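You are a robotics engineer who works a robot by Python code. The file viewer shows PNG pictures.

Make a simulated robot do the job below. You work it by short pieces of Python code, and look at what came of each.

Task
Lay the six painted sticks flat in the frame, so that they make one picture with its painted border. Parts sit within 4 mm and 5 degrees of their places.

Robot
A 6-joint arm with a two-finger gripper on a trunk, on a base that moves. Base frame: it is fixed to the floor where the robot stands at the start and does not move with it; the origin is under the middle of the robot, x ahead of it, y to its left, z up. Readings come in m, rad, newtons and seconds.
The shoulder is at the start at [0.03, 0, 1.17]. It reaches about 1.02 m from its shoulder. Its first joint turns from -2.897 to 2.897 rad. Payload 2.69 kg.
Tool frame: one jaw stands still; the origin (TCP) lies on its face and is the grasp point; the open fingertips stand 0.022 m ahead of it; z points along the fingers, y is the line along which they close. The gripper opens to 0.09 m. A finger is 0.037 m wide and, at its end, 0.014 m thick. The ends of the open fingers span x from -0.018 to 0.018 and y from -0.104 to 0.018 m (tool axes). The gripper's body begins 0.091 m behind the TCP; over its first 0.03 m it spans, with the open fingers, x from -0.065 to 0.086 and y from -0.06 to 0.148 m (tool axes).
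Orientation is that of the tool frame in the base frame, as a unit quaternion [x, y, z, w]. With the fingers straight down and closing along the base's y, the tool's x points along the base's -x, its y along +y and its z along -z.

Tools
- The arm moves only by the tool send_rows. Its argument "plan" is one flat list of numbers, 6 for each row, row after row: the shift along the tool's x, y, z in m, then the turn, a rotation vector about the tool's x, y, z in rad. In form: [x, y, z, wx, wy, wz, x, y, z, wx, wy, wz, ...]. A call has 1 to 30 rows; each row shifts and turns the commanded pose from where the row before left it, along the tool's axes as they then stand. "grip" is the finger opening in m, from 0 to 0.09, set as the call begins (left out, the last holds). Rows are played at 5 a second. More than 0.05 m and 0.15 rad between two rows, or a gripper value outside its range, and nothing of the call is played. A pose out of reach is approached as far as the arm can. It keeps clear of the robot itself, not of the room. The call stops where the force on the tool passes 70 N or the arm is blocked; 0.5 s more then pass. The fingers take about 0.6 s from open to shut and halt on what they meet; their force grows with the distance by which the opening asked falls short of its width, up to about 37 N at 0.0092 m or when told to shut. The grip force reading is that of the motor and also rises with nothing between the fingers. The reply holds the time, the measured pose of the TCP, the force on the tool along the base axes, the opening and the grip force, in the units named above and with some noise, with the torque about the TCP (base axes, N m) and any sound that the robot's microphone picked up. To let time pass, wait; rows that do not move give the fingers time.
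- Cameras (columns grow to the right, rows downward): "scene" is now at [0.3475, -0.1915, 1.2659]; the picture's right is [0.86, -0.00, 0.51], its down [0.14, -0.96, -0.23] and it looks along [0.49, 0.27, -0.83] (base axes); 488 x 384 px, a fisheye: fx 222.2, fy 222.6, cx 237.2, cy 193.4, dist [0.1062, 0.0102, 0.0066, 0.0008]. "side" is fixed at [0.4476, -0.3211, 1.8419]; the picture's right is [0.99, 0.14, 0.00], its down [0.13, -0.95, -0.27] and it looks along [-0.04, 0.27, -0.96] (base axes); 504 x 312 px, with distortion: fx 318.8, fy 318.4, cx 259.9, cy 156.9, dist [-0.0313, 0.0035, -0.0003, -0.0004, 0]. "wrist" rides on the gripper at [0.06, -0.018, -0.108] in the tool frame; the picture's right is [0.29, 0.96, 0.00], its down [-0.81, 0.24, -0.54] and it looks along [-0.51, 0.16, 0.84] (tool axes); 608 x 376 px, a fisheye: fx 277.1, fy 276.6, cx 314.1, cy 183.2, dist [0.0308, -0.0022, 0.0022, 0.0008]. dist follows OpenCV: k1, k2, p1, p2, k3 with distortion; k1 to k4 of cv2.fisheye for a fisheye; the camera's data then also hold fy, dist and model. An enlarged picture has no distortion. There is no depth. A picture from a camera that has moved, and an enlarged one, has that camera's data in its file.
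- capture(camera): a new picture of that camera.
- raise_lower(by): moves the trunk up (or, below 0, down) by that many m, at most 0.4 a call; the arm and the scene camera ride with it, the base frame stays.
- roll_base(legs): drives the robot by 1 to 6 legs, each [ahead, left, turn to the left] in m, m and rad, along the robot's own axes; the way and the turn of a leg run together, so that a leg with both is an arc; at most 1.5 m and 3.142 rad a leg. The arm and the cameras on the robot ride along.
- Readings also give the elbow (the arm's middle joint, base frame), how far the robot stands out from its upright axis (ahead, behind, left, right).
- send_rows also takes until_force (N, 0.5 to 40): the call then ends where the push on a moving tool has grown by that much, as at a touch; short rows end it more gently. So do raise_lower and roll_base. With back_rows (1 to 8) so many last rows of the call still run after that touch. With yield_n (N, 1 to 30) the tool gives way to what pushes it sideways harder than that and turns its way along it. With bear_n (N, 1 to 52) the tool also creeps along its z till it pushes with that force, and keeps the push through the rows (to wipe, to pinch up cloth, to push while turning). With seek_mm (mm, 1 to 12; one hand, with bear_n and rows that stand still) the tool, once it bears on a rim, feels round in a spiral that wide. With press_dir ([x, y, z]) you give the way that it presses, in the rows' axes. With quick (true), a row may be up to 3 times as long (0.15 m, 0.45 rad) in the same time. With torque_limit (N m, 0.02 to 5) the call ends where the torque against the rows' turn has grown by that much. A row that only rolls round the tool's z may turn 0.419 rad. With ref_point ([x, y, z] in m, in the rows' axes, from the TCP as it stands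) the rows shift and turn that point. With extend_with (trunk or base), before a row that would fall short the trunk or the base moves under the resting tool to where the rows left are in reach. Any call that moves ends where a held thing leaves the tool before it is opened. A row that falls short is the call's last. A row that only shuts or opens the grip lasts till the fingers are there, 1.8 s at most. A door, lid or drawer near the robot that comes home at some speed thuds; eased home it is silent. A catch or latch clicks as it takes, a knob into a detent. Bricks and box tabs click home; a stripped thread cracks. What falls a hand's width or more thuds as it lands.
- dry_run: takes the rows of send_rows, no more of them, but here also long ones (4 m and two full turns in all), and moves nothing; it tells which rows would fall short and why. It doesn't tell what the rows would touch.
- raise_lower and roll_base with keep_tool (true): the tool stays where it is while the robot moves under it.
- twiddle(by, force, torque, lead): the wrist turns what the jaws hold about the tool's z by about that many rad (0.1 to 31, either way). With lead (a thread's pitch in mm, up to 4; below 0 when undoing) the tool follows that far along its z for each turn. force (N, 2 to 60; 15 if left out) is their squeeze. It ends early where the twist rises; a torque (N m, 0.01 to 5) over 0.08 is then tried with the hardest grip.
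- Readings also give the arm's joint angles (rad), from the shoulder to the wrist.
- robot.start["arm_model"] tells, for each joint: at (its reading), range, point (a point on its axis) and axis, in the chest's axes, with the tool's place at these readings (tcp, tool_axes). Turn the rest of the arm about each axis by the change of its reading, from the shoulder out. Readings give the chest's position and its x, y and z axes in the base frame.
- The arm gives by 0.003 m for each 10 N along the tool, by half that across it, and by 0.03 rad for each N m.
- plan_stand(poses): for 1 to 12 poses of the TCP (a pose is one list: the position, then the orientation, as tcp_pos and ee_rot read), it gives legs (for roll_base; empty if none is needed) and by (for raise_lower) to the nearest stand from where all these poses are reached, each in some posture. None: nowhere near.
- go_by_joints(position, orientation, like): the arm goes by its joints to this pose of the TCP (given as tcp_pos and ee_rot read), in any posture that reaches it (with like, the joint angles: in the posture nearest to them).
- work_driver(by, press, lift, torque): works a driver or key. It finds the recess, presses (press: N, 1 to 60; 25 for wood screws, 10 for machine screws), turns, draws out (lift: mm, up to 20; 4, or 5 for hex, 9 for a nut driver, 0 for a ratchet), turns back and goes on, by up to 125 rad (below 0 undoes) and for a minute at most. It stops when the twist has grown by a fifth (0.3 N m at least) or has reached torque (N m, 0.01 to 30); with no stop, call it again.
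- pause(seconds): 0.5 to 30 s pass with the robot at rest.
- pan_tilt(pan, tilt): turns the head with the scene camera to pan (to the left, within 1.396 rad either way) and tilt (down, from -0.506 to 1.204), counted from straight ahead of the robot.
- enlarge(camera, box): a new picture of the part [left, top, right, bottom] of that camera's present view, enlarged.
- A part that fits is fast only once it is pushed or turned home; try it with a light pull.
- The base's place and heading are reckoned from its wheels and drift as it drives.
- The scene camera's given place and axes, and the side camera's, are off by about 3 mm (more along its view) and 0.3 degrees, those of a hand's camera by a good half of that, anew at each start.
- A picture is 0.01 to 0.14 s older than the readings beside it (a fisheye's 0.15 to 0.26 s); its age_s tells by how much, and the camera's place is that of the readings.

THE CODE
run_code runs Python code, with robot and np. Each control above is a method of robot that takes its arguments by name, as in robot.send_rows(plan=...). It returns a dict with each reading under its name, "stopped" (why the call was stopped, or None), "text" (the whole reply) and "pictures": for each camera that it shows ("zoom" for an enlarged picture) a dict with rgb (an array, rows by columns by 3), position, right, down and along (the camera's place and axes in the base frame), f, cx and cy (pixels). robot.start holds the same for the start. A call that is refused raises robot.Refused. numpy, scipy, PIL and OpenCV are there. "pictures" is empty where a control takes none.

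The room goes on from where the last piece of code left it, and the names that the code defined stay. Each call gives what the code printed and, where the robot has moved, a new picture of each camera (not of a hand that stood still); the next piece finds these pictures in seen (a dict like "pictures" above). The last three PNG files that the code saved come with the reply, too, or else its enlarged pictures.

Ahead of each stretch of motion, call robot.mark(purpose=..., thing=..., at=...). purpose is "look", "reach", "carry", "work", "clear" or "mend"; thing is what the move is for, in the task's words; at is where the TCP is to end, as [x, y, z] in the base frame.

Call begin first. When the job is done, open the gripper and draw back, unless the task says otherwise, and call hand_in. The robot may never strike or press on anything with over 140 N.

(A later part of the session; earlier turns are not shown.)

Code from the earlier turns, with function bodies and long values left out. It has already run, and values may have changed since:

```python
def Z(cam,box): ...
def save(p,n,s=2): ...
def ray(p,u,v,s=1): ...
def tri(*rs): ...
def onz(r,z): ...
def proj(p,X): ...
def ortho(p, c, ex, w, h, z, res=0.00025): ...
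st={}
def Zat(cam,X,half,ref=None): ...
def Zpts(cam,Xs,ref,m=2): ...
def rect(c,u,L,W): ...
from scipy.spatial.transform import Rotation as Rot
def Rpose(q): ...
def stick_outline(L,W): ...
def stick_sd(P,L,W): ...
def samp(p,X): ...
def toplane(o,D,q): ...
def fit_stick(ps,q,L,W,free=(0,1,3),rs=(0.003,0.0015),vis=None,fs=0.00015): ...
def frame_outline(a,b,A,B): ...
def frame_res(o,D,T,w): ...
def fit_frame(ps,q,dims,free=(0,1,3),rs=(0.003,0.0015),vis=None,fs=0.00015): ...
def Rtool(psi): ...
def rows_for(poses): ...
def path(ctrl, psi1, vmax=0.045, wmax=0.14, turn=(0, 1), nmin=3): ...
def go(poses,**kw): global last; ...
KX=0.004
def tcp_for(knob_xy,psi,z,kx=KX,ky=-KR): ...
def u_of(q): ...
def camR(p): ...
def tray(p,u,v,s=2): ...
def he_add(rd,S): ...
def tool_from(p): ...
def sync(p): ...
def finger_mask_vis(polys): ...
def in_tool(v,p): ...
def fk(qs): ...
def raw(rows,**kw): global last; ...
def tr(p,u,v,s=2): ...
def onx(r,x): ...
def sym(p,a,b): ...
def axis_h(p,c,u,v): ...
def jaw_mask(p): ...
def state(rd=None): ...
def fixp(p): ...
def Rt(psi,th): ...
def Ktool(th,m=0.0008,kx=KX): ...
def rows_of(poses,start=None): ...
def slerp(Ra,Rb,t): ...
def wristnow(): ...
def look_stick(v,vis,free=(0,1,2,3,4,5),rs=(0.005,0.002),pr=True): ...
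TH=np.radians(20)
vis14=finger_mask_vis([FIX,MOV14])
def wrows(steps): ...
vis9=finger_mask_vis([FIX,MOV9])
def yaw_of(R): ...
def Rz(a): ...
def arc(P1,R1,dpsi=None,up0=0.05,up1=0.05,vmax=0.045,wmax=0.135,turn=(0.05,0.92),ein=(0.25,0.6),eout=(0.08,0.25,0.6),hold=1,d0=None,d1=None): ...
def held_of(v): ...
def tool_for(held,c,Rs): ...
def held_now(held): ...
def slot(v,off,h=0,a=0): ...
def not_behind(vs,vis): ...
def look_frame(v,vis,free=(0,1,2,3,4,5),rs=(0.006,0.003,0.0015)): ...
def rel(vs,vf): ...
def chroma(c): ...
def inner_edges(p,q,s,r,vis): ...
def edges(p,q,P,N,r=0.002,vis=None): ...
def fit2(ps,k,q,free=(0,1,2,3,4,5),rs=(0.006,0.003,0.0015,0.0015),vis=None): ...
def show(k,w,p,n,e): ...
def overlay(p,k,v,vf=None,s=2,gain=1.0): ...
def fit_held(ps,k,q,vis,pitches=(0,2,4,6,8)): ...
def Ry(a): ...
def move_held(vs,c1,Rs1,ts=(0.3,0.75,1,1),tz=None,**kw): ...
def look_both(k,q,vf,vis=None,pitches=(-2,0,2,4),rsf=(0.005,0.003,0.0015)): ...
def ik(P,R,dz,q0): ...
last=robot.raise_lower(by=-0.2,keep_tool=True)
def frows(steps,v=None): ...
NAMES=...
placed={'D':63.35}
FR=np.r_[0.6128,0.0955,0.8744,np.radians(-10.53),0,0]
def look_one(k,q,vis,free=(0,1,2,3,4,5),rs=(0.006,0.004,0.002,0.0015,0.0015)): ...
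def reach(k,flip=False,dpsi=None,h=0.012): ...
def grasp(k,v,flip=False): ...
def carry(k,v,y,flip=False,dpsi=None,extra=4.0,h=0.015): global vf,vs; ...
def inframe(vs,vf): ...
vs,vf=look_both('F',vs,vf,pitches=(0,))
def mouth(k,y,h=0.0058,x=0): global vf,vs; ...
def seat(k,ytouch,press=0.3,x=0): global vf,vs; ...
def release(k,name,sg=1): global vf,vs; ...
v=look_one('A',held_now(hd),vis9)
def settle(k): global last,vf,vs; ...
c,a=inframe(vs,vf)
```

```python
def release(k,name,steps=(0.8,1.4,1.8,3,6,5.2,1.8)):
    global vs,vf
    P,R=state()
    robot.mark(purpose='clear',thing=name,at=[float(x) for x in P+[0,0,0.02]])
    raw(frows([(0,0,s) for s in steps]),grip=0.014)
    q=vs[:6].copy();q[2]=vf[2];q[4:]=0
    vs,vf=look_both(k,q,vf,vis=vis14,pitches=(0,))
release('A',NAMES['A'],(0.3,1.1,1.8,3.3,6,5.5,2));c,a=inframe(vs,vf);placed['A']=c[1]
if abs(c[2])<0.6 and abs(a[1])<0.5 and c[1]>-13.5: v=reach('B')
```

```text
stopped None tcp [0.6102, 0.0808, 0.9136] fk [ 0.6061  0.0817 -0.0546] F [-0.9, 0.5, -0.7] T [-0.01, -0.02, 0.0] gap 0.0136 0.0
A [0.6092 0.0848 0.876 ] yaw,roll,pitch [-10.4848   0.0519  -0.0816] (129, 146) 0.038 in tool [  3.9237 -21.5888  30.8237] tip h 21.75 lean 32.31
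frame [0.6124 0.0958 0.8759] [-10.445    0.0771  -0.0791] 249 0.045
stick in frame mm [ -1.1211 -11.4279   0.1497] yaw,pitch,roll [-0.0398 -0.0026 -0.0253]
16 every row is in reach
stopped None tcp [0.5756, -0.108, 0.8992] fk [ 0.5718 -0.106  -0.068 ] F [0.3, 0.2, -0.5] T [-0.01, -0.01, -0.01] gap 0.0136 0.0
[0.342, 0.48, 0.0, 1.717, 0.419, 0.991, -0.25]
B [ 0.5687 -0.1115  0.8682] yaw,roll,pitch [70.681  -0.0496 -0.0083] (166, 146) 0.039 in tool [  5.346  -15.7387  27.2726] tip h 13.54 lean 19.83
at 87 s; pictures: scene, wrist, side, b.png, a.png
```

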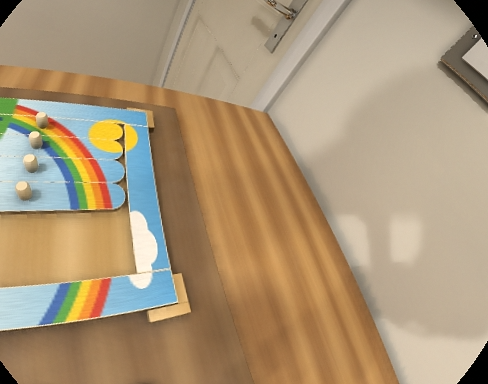

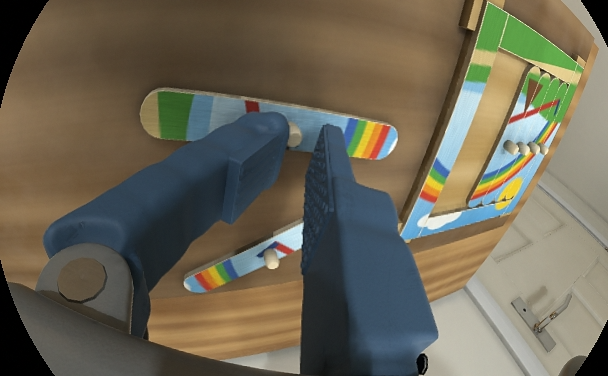

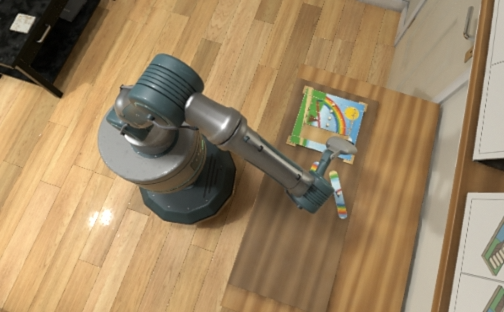

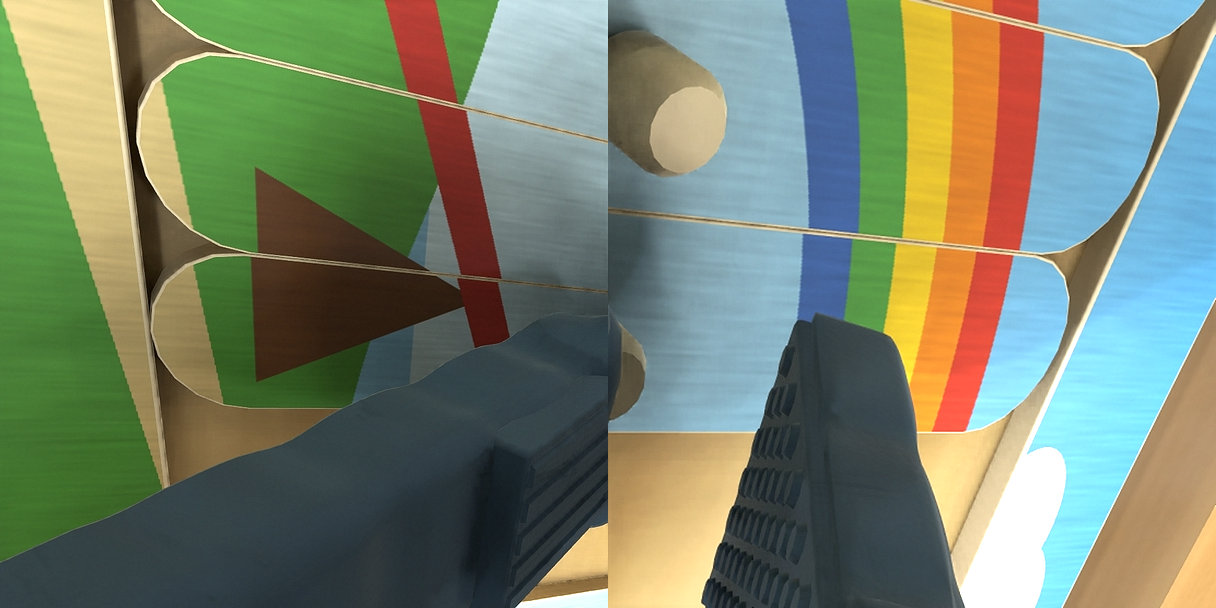

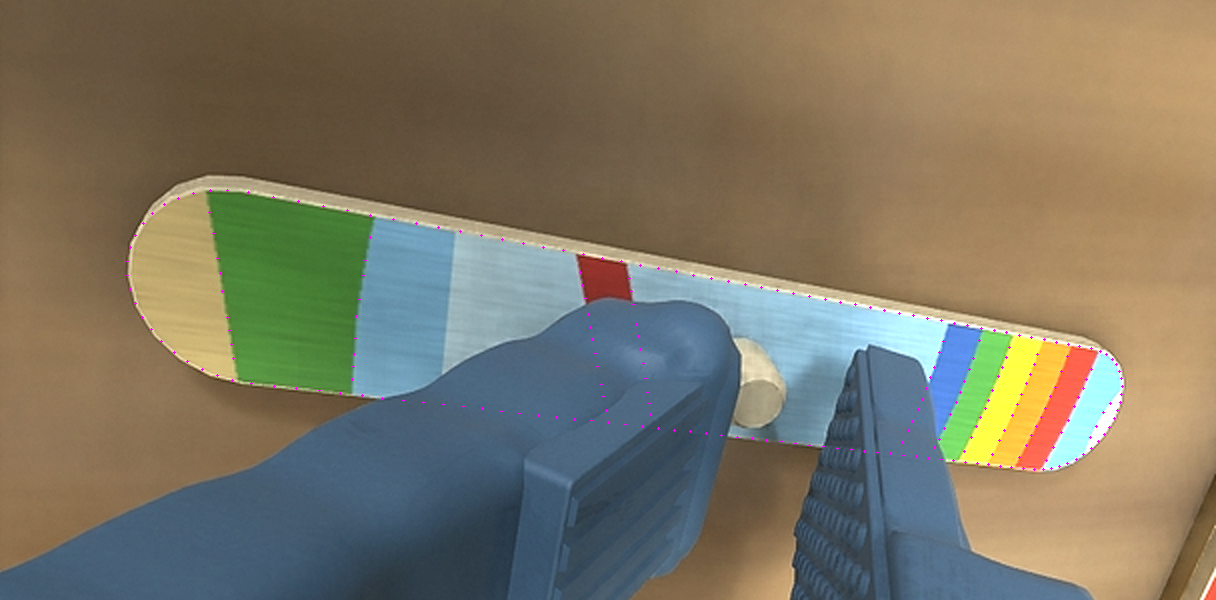

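```python
def grasp(k,v,flip=False):
    P0,R0=state();R=Rt(v[3]+(np.pi if flip else 0),TH);P=v[:3]-R@Ktool(TH,m=0.0007,kx=-KX if flip else KX)
    h=P0[2]-P[2];poses=[]
    for t,hh in((0.6,h-0.002),(1,h-0.002-0.45*(h-0.005)),(1,0.0038),(1,0.002),(1,0.0009),(1,0),(1,-0.0009),(1,-0.0018),(1,-0.0026)):
        c=P0+(P-P0)*t;c[2]=P[2]+hh;poses.append((c,slerp(R0,R,t)))
    raw(rows_of(poses),until_force=2.5)
    w=look_one(k,v,vis14,rs=(0.004,0.002,0.0015))
    P,R=state();K=R.T@(w[:3]-P);d=K-Ktool(TH,kx=K[0])
    if np.abs(d).max()>0.0015:print('not closing',d);return w,False
    raw([[0]*6]*2,grip=0.0068)
    w=look_one(k,w,vis9,rs=(0.004,0.002,0.0015))
    return w,last['finger_gap']>0.007 and last['finger_force']>2.5
v,ok=grasp('B',v);print(ok)
if ok: carry('B',v,-39.0,extra=3.5 if last['finger_force']>6.5 else 1.0)
```

```text
stopped stopped in row 9: the force on the tool changed by as much as was asked; the commanded pose now lies on the row's line, as far along as the tool got tcp [0.5743, -0.1106, 0.8863] fk [ 0.5705 -0.1083 -0.0808] F [-0.6, -0.2, 1.0] T [-0.04, -0.01, 0.04] gap 0.0134 0.1
B [ 0.569  -0.1134  0.8689] yaw,roll,pitch [70.6855  0.1946 -0.0357] (127, 146) 0.049 in tool [  4.0468 -10.0667  14.9011] tip h -0.02 lean 19.83
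stopped None tcp [0.5746, -0.1105, 0.8863] fk [ 0.5705 -0.1076 -0.0813] F [-1.0, -1.1, 0.5] T [0.03, 0.01, 0.02] gap 0.0082 5.6
B [ 0.5697 -0.112   0.869 ] yaw,roll,pitch [70.512  -0.2044 -0.0109] (130, 150) 0.058 in tool [ 4.1295 -8.7927 15.2375] tip h -0.13 lean 19.89
True
17 every row is in reach
stopped None tcp [0.6061, 0.0536, 0.907] fk [ 0.6019  0.055  -0.0602] F [0.2, 0.5, -0.9] T [-0.01, 0.01, -0.01] gap 0.0082 5.4
[-0.138, 0.358, 0.0, 1.895, -0.209, 0.55, 2.051]
B [0.604  0.0582 0.8896] yaw,roll,pitch [-10.3858   0.468   -0.407 ] (97, 150) 0.051 in tool [ 4.105  -8.8441 15.2461] tip h -0.02 lean 20.41
frame [0.6135 0.095  0.8746] [-10.5446   0.0862  -0.2399] 213 0.039
stick in frame mm [ -2.4779 -37.9082  15.0547] yaw,pitch,roll [ 0.159  -0.1669  0.3824]
at 94 s; pictures: scene, wrist, side, a.png, b.png
```

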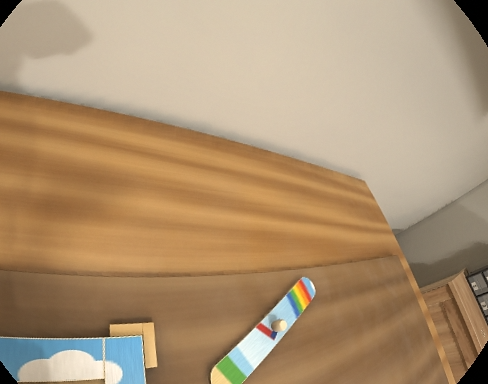

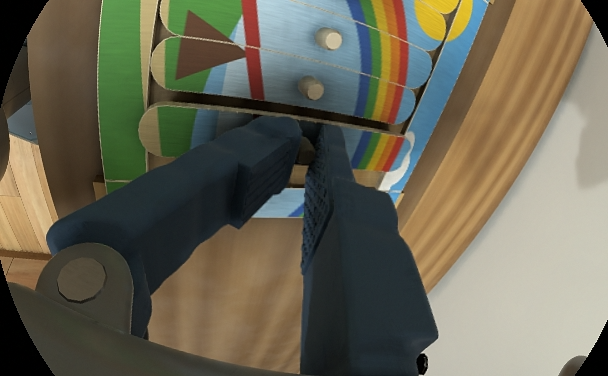

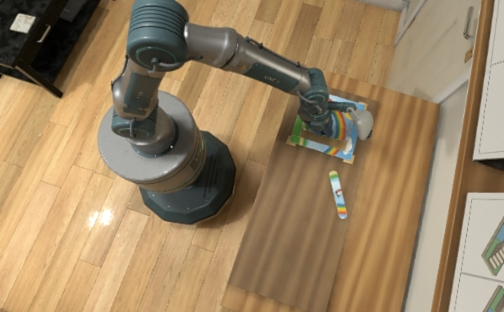

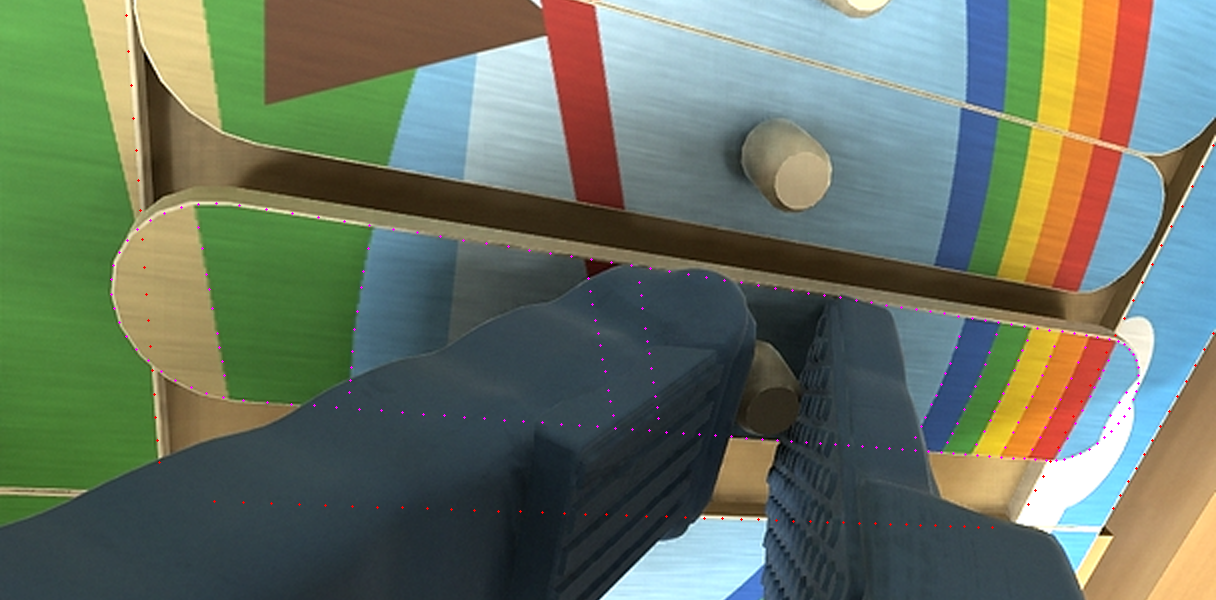

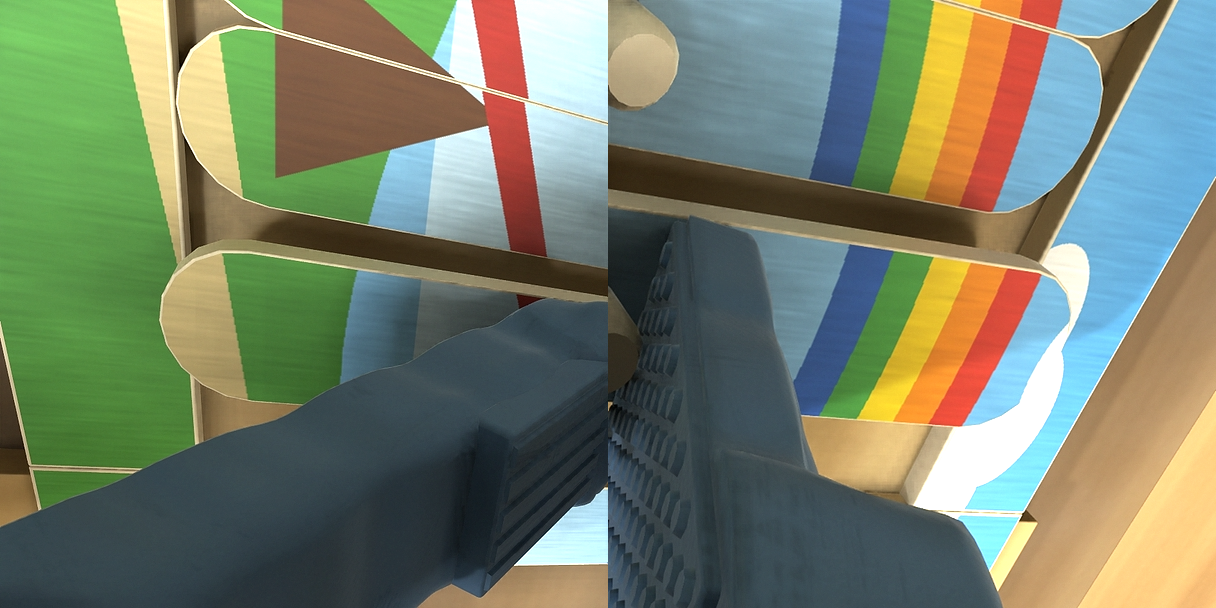

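```python
def mouth(k,y,h=0.0058,x=0):
    global vs,vf
    c,a=inframe(vs,vf);a=np.where(np.abs(a)<[0.25,0.4,0.8],a,0)
    Rs=Rpose(vf[:6])@Rot.from_euler('ZYX',a,degrees=True).as_matrix()
    q=move_held(vs,slot(vf,y/1000,h,x/1000),Rs,ts=(0.4,0.85,1,1,1),tz=(0.2,0.65,0.93,1,1))
    vs,vf=look_both(k,q,vf,pitches=(-2,0,2))
mouth('B',-37.8)
c,a=inframe(vs,vf)
if abs(c[0])<0.9: seat('B',-36.4,press=0.2,x=0.5*c[0])
```

```text
stopped None tcp [0.6081, 0.0514, 0.8982] fk [ 0.6041  0.0542 -0.0693] F [0.8, 0.1, -1.1] T [0.01, 0.0, 0.01] gap 0.0082 5.5
B [0.606  0.0559 0.8808] yaw,roll,pitch [-10.2171   0.2804  -0.3643] (105, 150) 0.05 in tool [ 4.0995 -8.8527 15.2599] tip h -0.01 lean 20.41
frame [0.6128 0.0941 0.8745] [-10.4141   0.0047  -0.194 ] 228 0.045
stick in frame mm [  0.2193 -38.7672   6.301 ] yaw,pitch,roll [ 0.1971 -0.1703  0.2764]
stopped stopped in row 8: the force on the tool changed by as much as was asked; the commanded pose now lies on the row's line, as far along as the tool got tcp [0.6096, 0.0543, 0.8933] fk [ 0.6047  0.0564 -0.0749] F [-0.2, 0.6, 1.0] T [-0.01, -0.02, -0.02] gap 0.0082 5.2
B [0.6076 0.0589 0.8759] yaw,roll,pitch [-10.2624   0.1737  -0.2933] (129, 150) 0.05 in tool [ 4.0855 -8.8394 15.2468] tip h 0.0 lean 20.58
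frame [0.6139 0.0952 0.8759] [-10.4143   0.0856  -0.2787] 236 0.042
stick in frame mm [  0.3029 -36.8572   0.1086] yaw,pitch,roll [ 0.152  -0.0144  0.0888]
at 97 s; pictures: scene, wrist, side, a.png, b.png
```

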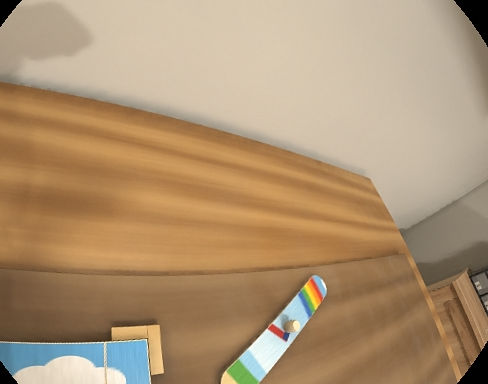

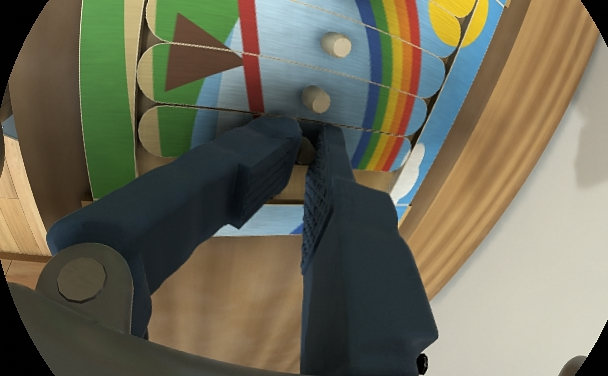

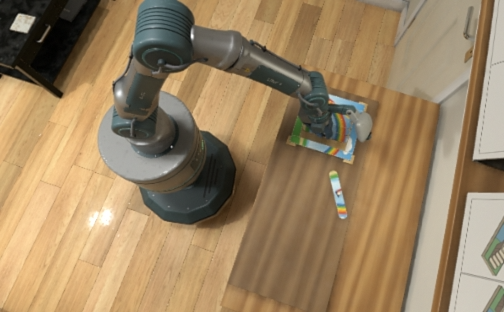

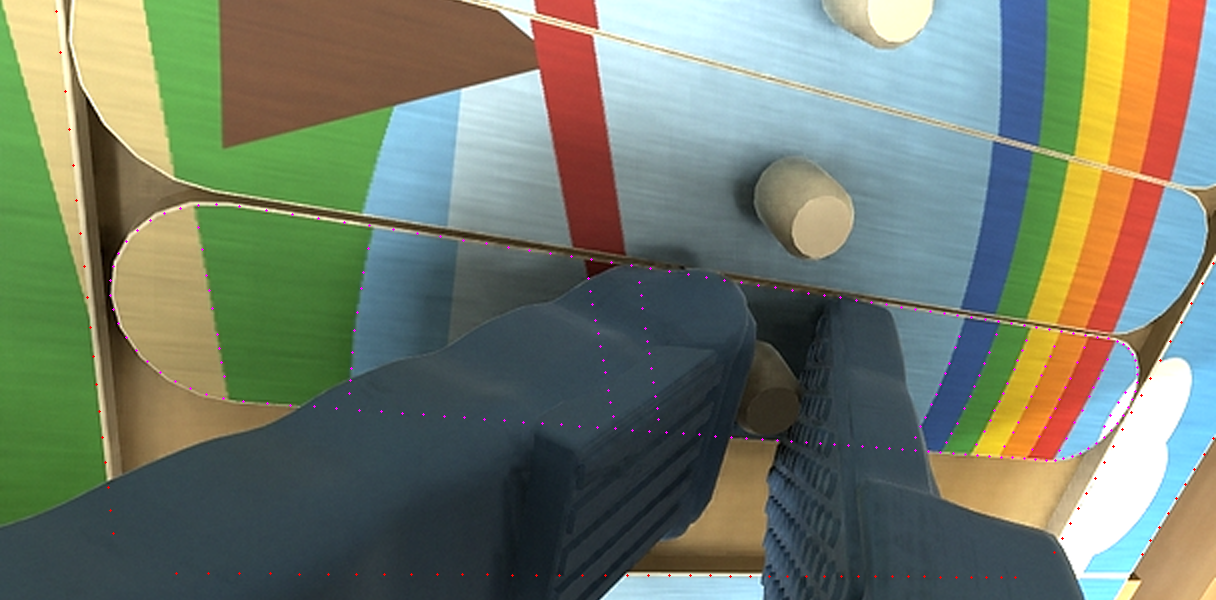

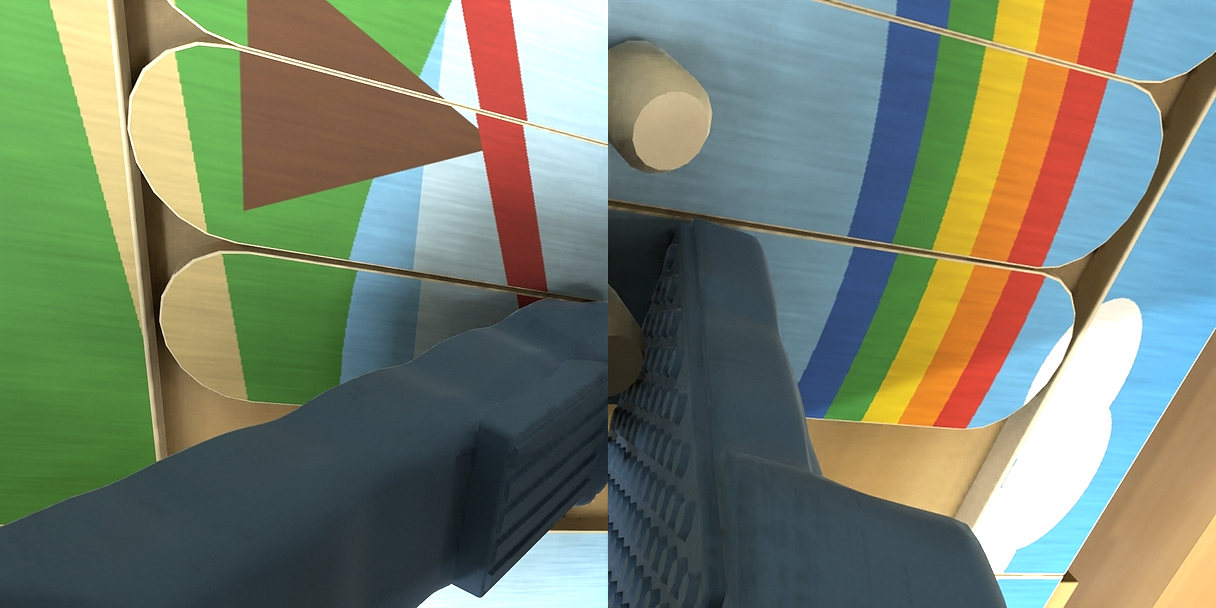

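```python
hd=held_of(vs)
raw(frows([(0,0.5,0),(0,0.4,0)]))
vs,vf=look_both('B',held_now(hd),vf,pitches=(0,))
release('B',NAMES['B']);c,a=inframe(vs,vf);placed['B']=c[1]
for fl in(False,True):
    q=np.r_[st['C']['guess'],0,0];R=Rt(q[3]+(np.pi if fl else 0),TH);P=q[:3]-R@Ktool(TH)
    print(fl,ik(P,R,0,[0.1,0.6,0,1.5,0,0.9,2.9 if not fl else -0.5]),robot.dry_run(plan=[float(x) for x in rows_of(arc(P,R,None,up0=0.03,up1=0.05)).ravel()])['text'])
```

```text
stopped None tcp [0.6102, 0.0551, 0.8927] fk [ 0.605   0.0562 -0.075 ] F [-0.6, 0.0, -0.8] T [-0.02, 0.01, 0.0] gap 0.0082 5.3
B [0.608  0.0596 0.8753] yaw,roll,pitch [-10.4142   0.02     0.1213] (129, 150) 0.054 in tool [ 4.0911 -8.8905 15.2509] tip h 0.06 lean 20.8
frame [0.6147 0.0954 0.8747] [-10.4627  -0.0307  -0.1105] 236 0.046
stick in frame mm [ -0.0901 -36.3966   0.55  ] yaw,pitch,roll [0.0486 0.2318 0.0508]
stopped None tcp [0.6085, 0.0567, 0.9136] fk [ 0.6047  0.057  -0.055 ] F [0.1, 0.1, 0.4] T [0.01, -0.01, -0.01] gap 0.0141 0.1
B [0.6062 0.0605 0.8786] yaw,roll,pitch [-10.4958   0.1734  -0.2024] (156, 138) 0.058 in tool [  3.3036 -15.1796  31.7153] tip h 17.64 lean 20.51
frame [0.6122 0.0964 0.8785] [-10.4687   0.0908  -0.2235] 244 0.048
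stick in frame mm [  0.624  -36.38     0.1751] yaw,pitch,roll [-0.0271  0.021   0.0825]
False [ 0.11  0.63  1.5  -0.41  0.91  2.97] every row is in reach
True [ 0.31  0.85  1.1   0.29  1.41 -0.69] every row is in reach
at 100 s; pictures: scene, wrist, side, a.png, b.png
```

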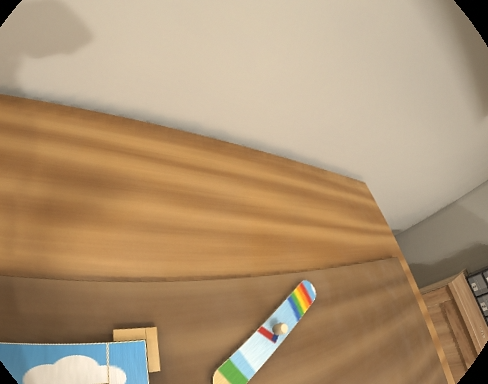

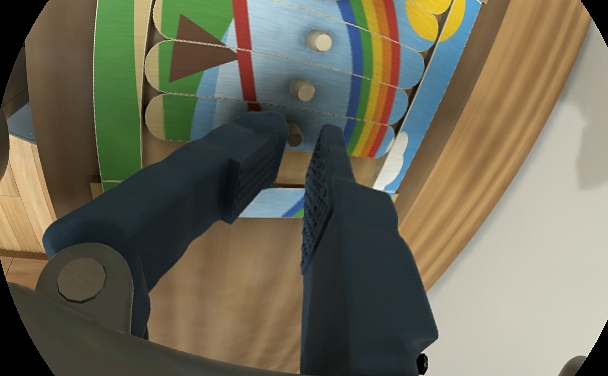

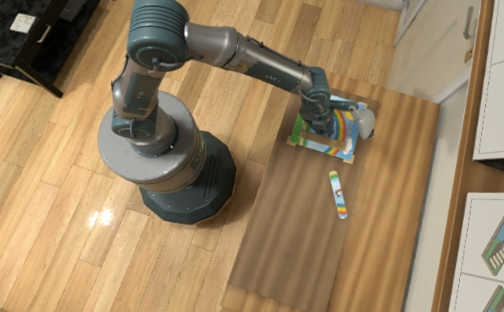

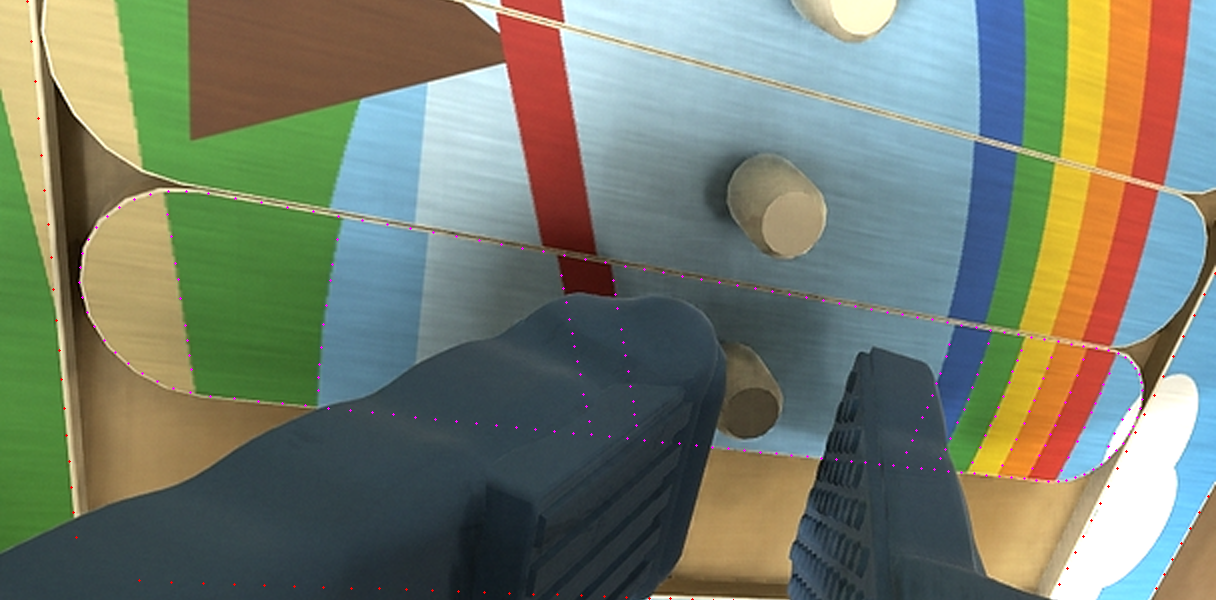

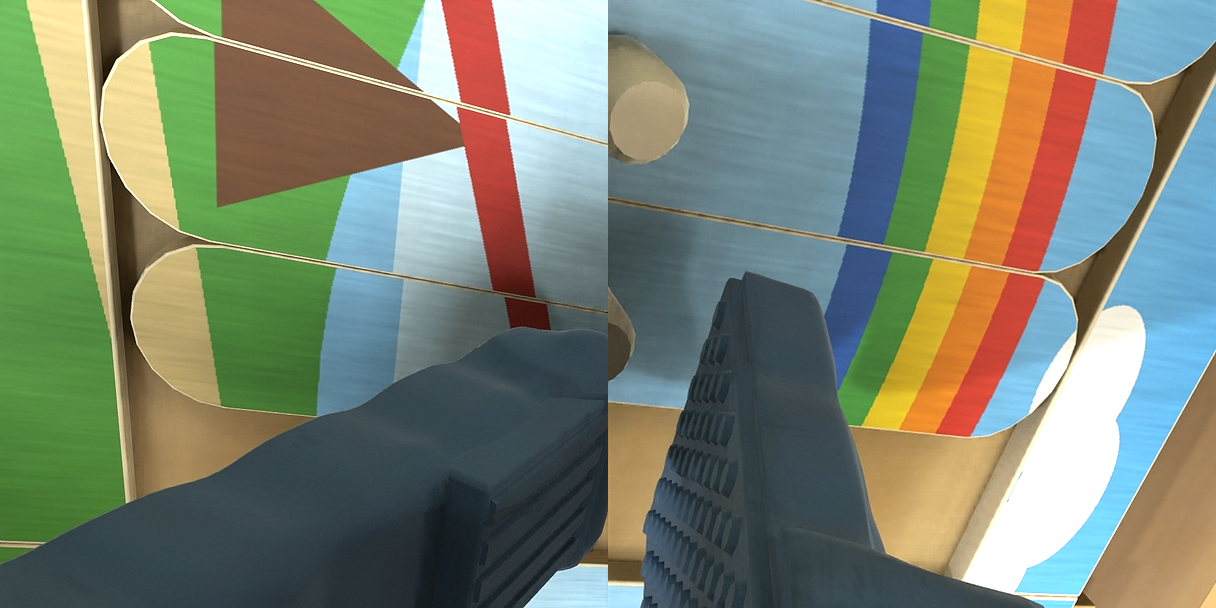

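```python
DY=np.radians(3)
k='C';q=np.r_[st[k]['guess'],0,0];R=Rt(q[3]+DY,TH);P=q[:3]-R@Ktool(TH)
rows=rows_of(arc(P+[0,0,0.012],R,None,up0=0.03,up1=0.04))
t=robot.dry_run(plan=[float(x) for x in rows.ravel()])['text'];print(len(rows),t)
assert 'every row is in reach' in t
robot.mark(purpose='reach',thing=NAMES[k],at=[float(x) for x in P])
raw(rows,grip=0.014);print(last['joint angles'])
v=look_one(k,q,vis14)
```

```text
13 every row is in reach
stopped None tcp [0.6617, -0.141, 0.8991] fk [ 0.6576 -0.1382 -0.0684] F [-0.2, 0.1, -0.3] T [-0.02, 0.01, 0.01] gap 0.0141 0.1
[0.105, 0.6, 0.0, 1.513, -0.401, 0.902, 2.913]
C [ 0.6657 -0.1323  0.8695] yaw,roll,pitch [-72.5954  -0.1108   0.0395] (163, 139) 0.051 in tool [  6.6024 -16.5656  25.523 ] tip h 12.26 lean 20.23
at 103 s; pictures: scene, wrist, side, a.png
```

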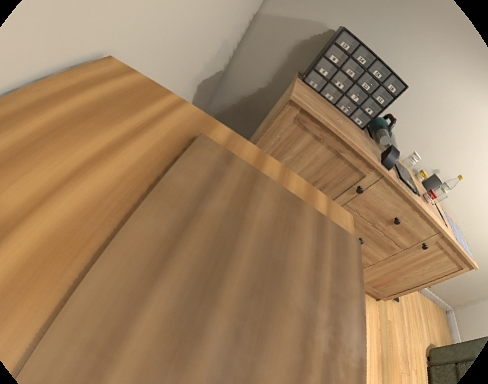

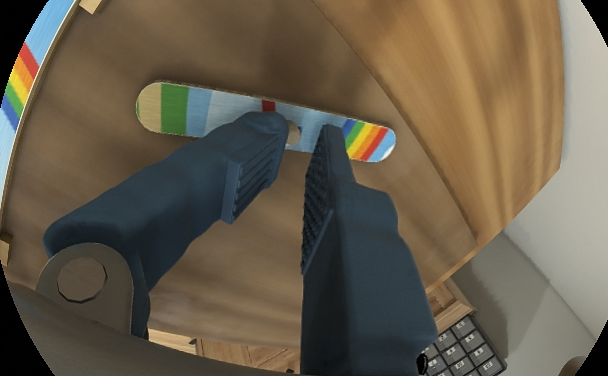

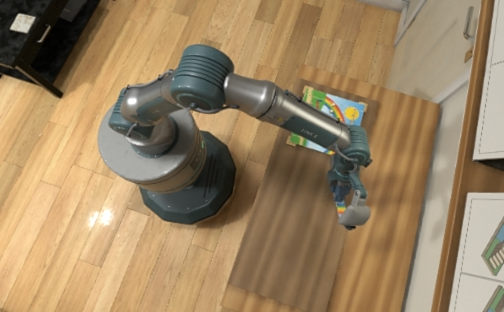

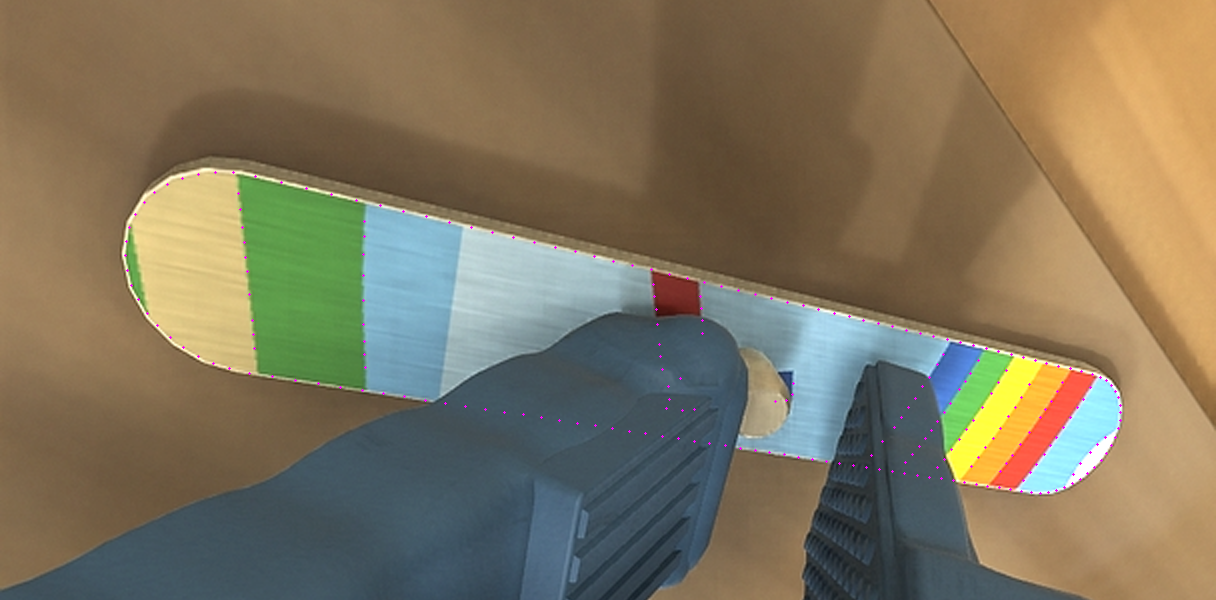

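```python
def grasp(k,v,dy=0):
    P0,R0=state();R=Rt(v[3]+dy,TH);P=v[:3]-R@Ktool(TH,m=0.0010,kx=0.0045)
    h=P0[2]-P[2];poses=[]
    for t,hh in((0.6,h-0.002),(1,h-0.002-0.45*(h-0.005)),(1,0.0038),(1,0.002),(1,0.0009),(1,0),(1,-0.0009),(1,-0.0018),(1,-0.0026)):
        c=P0+(P-P0)*t;c[2]=P[2]+hh;poses.append((c,slerp(R0,R,t)))
    raw(rows_of(poses),until_force=2.5)
    w=look_one(k,v,vis14,rs=(0.004,0.002,0.0015))
    P,R=state();K=R.T@(w[:3]-P);d=K-Ktool(TH,kx=K[0])
    if np.abs(d).max()>0.0015:print('not closing',d);return w,False
    raw([[0]*6]*2,grip=0.0068)
    w=look_one(k,w,vis9,rs=(0.004,0.002,0.0015))
    return w,last['finger_gap']>0.007 and last['finger_force']>2.5
v,ok=grasp('C',v,yaw_of(state()[1])-v[3]);print(ok)
FR[:3]=[0.6135,0.0950,0.8746]
if ok: carry('C',v,-63.2,extra=3.5 if last['finger_force']>6.5 else 0.6,h=0.014)
```

```text
stopped stopped in row 8: the force on the tool changed by as much as was asked; the commanded pose now lies on the row's line, as far along as the tool got tcp [0.6639, -0.1372, 0.8858] fk [ 0.6596 -0.1364 -0.0801] F [-0.3, 0.3, 0.6] T [0.04, 0.0, -0.01] gap 0.0141 0.0
C [ 0.6662 -0.1312  0.8682] yaw,roll,pitch [-72.6382   0.1232  -0.0601] (125, 142) 0.091 in tool [  4.1838 -10.4432  14.9662] tip h 0.12 lean 19.55
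stopped None tcp [0.6644, -0.1371, 0.8857] fk [ 0.6603 -0.1348 -0.0806] F [-0.7, -1.1, 1.1] T [0.0, 0.0, -0.02] gap 0.008 7.2
C [ 0.6676 -0.1332  0.8682] yaw,roll,pitch [-72.6439   0.0406  -0.0496] (130, 152) 0.053 in tool [ 4.3309 -8.4019 15.5341] tip h 0.04 lean 20.06
True
14 every row is in reach
stopped None tcp [0.6023, 0.0284, 0.9091] fk [ 0.5974  0.0286 -0.059 ] F [0.0, -0.5, 0.2] T [-0.01, 0.0, 0.01] gap 0.0075 6.0
[-0.082, 0.325, 0.0, 1.955, -0.183, 0.468, 1.937]
C [0.6002 0.0343 0.893 ] yaw,roll,pitch [-11.261    5.1171   5.4011] (67, 32) 0.051 in tool [ 5.4762 -9.0111 13.6703] tip h -0.12 lean 28.42
frame [0.6127 0.0949 0.8751] [-10.5259   0.0828  -0.2281] 215 0.046
stick in frame mm [ -1.0991 -61.8294  18.0064] yaw,pitch,roll [-0.7435  5.6282  5.0309]
at 110 s; pictures: scene, wrist, side, a.png, b.png
```

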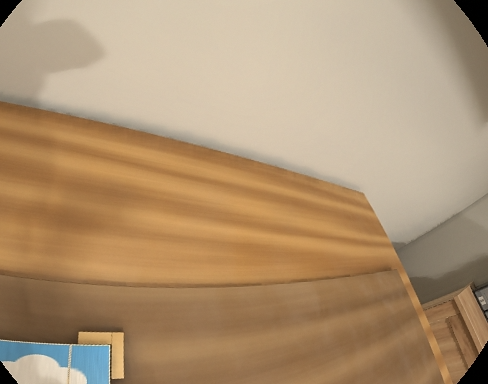

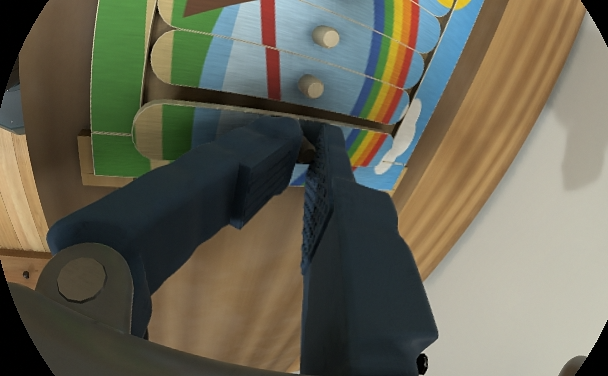

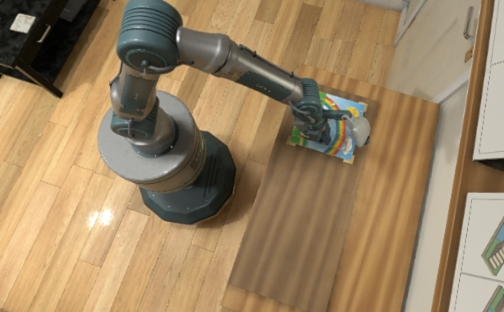

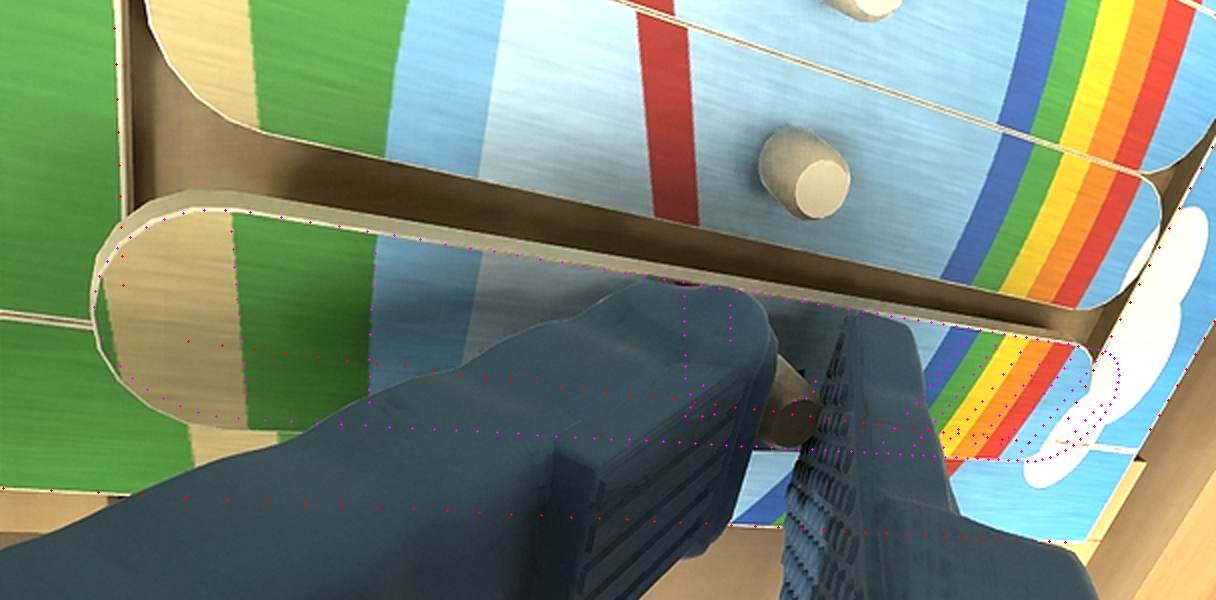

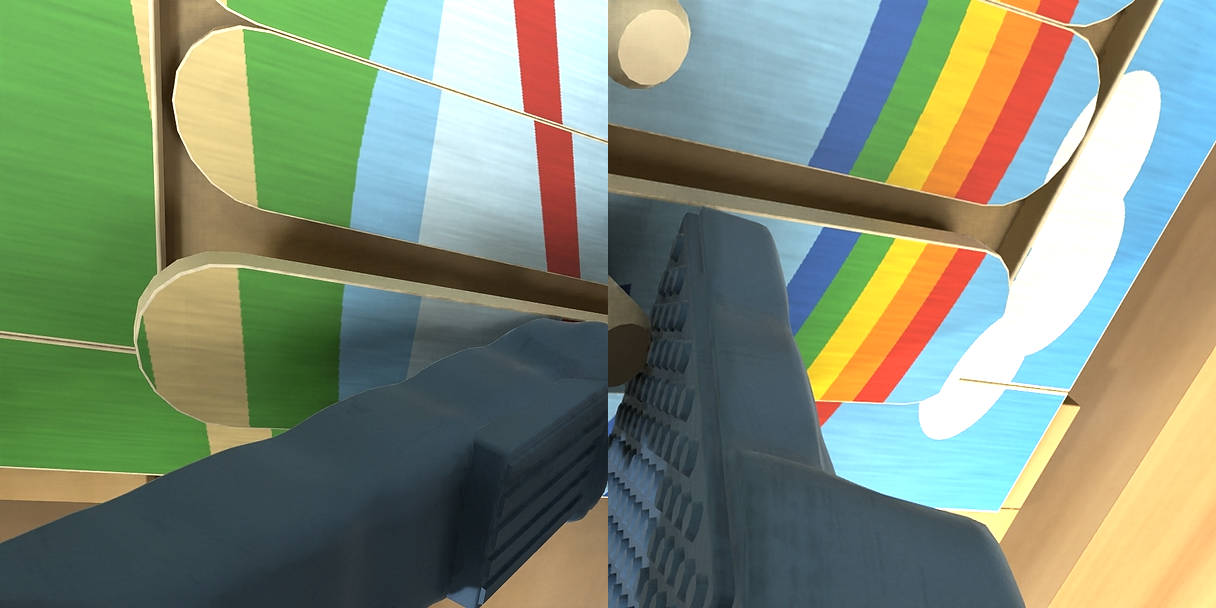

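```python
P,R=state();q=np.r_[P+R@np.array([0.0043,-0.0100,0.0154]),np.radians(-10.8),0,np.radians(6.5)]
vs,vf=look_both('C',q,vf,pitches=(-2,-1,0,1,2))
```

```text
C [0.5998 0.033  0.8906] yaw,roll,pitch [-11.9584  -0.1251   7.4599] (81, 130) 0.074 in tool [  4.1701 -10.1858  15.7353] tip h 2.65 lean 30.79
frame [0.6126 0.0948 0.8751] [-10.5296   0.0764  -0.2481] 219 0.041
stick in frame mm [ -1.2742 -63.089   15.659 ] yaw,pitch,roll [-1.44    7.706  -0.2085]
at 110 s; pictures: a.png, b.png
```

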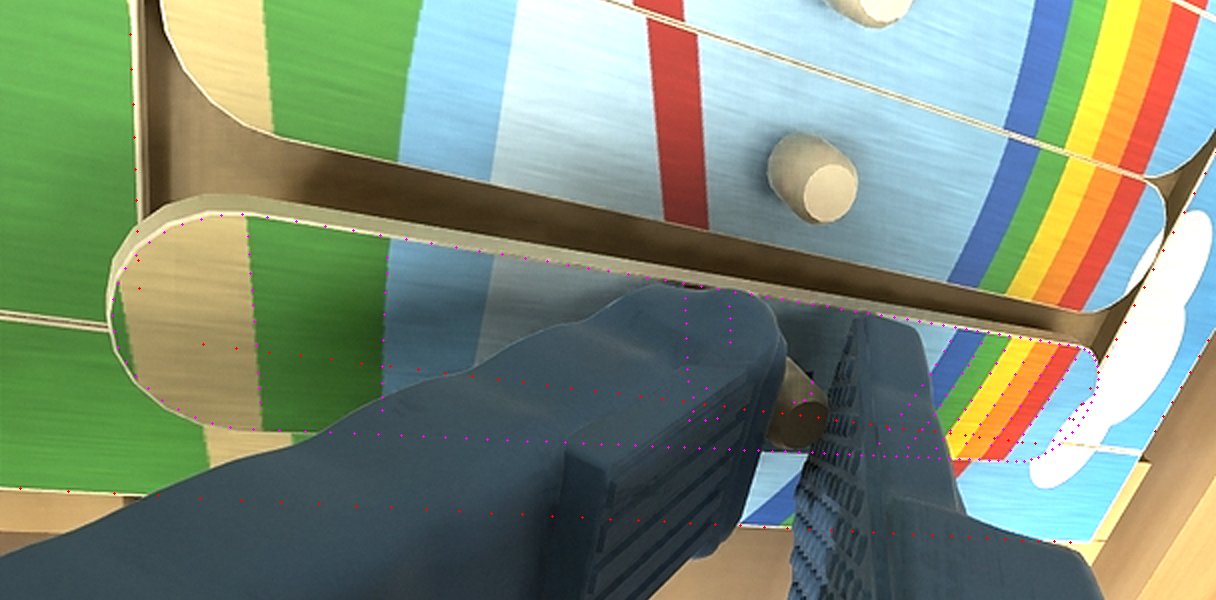

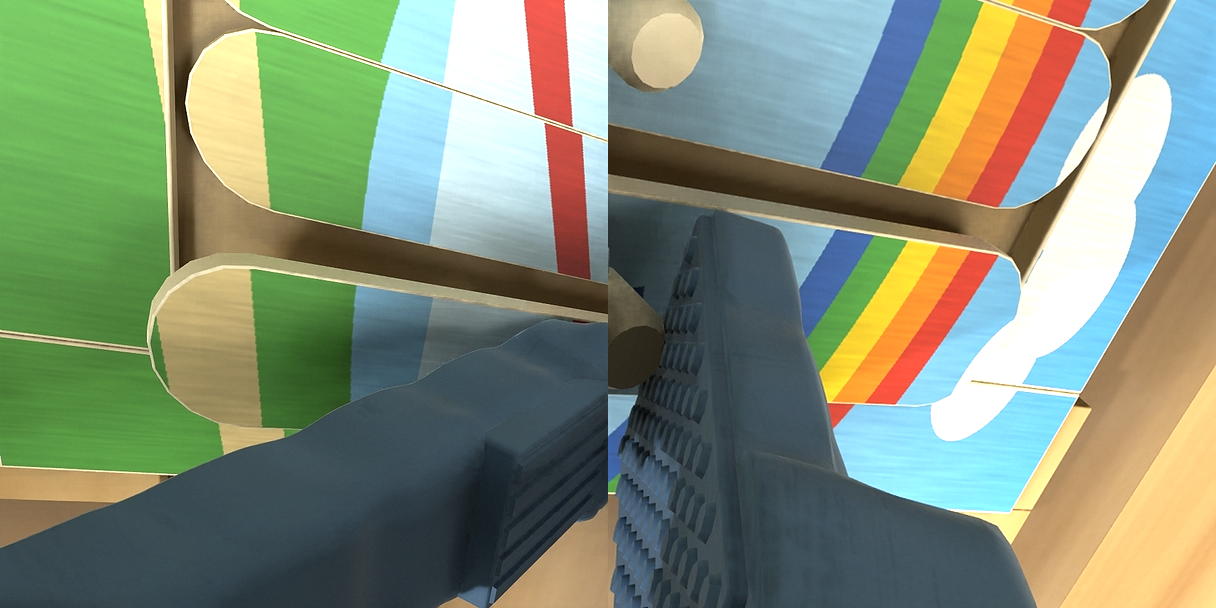

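```python
q=move_held(vs,slot(vf,-0.0618,0.0068),Rpose(vf[:6])@Ry(np.radians(-0.3)),ts=(0.35,0.8,1,1,1,1),tz=(0.12,0.55,0.9,1,1,1))
vs,vf=look_both('C',q,vf,pitches=(-1,0,1,2,3))
```

```text
stopped None tcp [0.6023, 0.0291, 0.9007] fk [ 0.5981  0.0303 -0.0672] F [0.0, -0.3, -0.1] T [0.01, -0.03, -0.01] gap 0.0075 7.0
C [0.6022 0.0332 0.8821] yaw,roll,pitch [-10.2856  -0.1596  -0.3961] (72, 130) 0.067 in tool [  4.1788 -10.1491  15.6094] tip h 2.56 lean 30.98
numpy/_core/fromnumeric.py:3860: RuntimeWarning: Mean of empty slice.
  return _methods._mean(a, axis=axis, dtype=dtype,
numpy/_core/_methods.py:144: RuntimeWarning: invalid value encountered in scalar divide
  ret = ret.dtype.type(ret / rcount)
frame [0.748  0.8278 0.8757] [-10.4502   0.0764  -0.2481] 0 nan
stick in frame mm [   0.7964 -807.8197    7.4757] yaw,pitch,roll [ 0.1648 -0.1478 -0.2353]
at 111 s; pictures: scene, wrist, side, a.png, b.png
```

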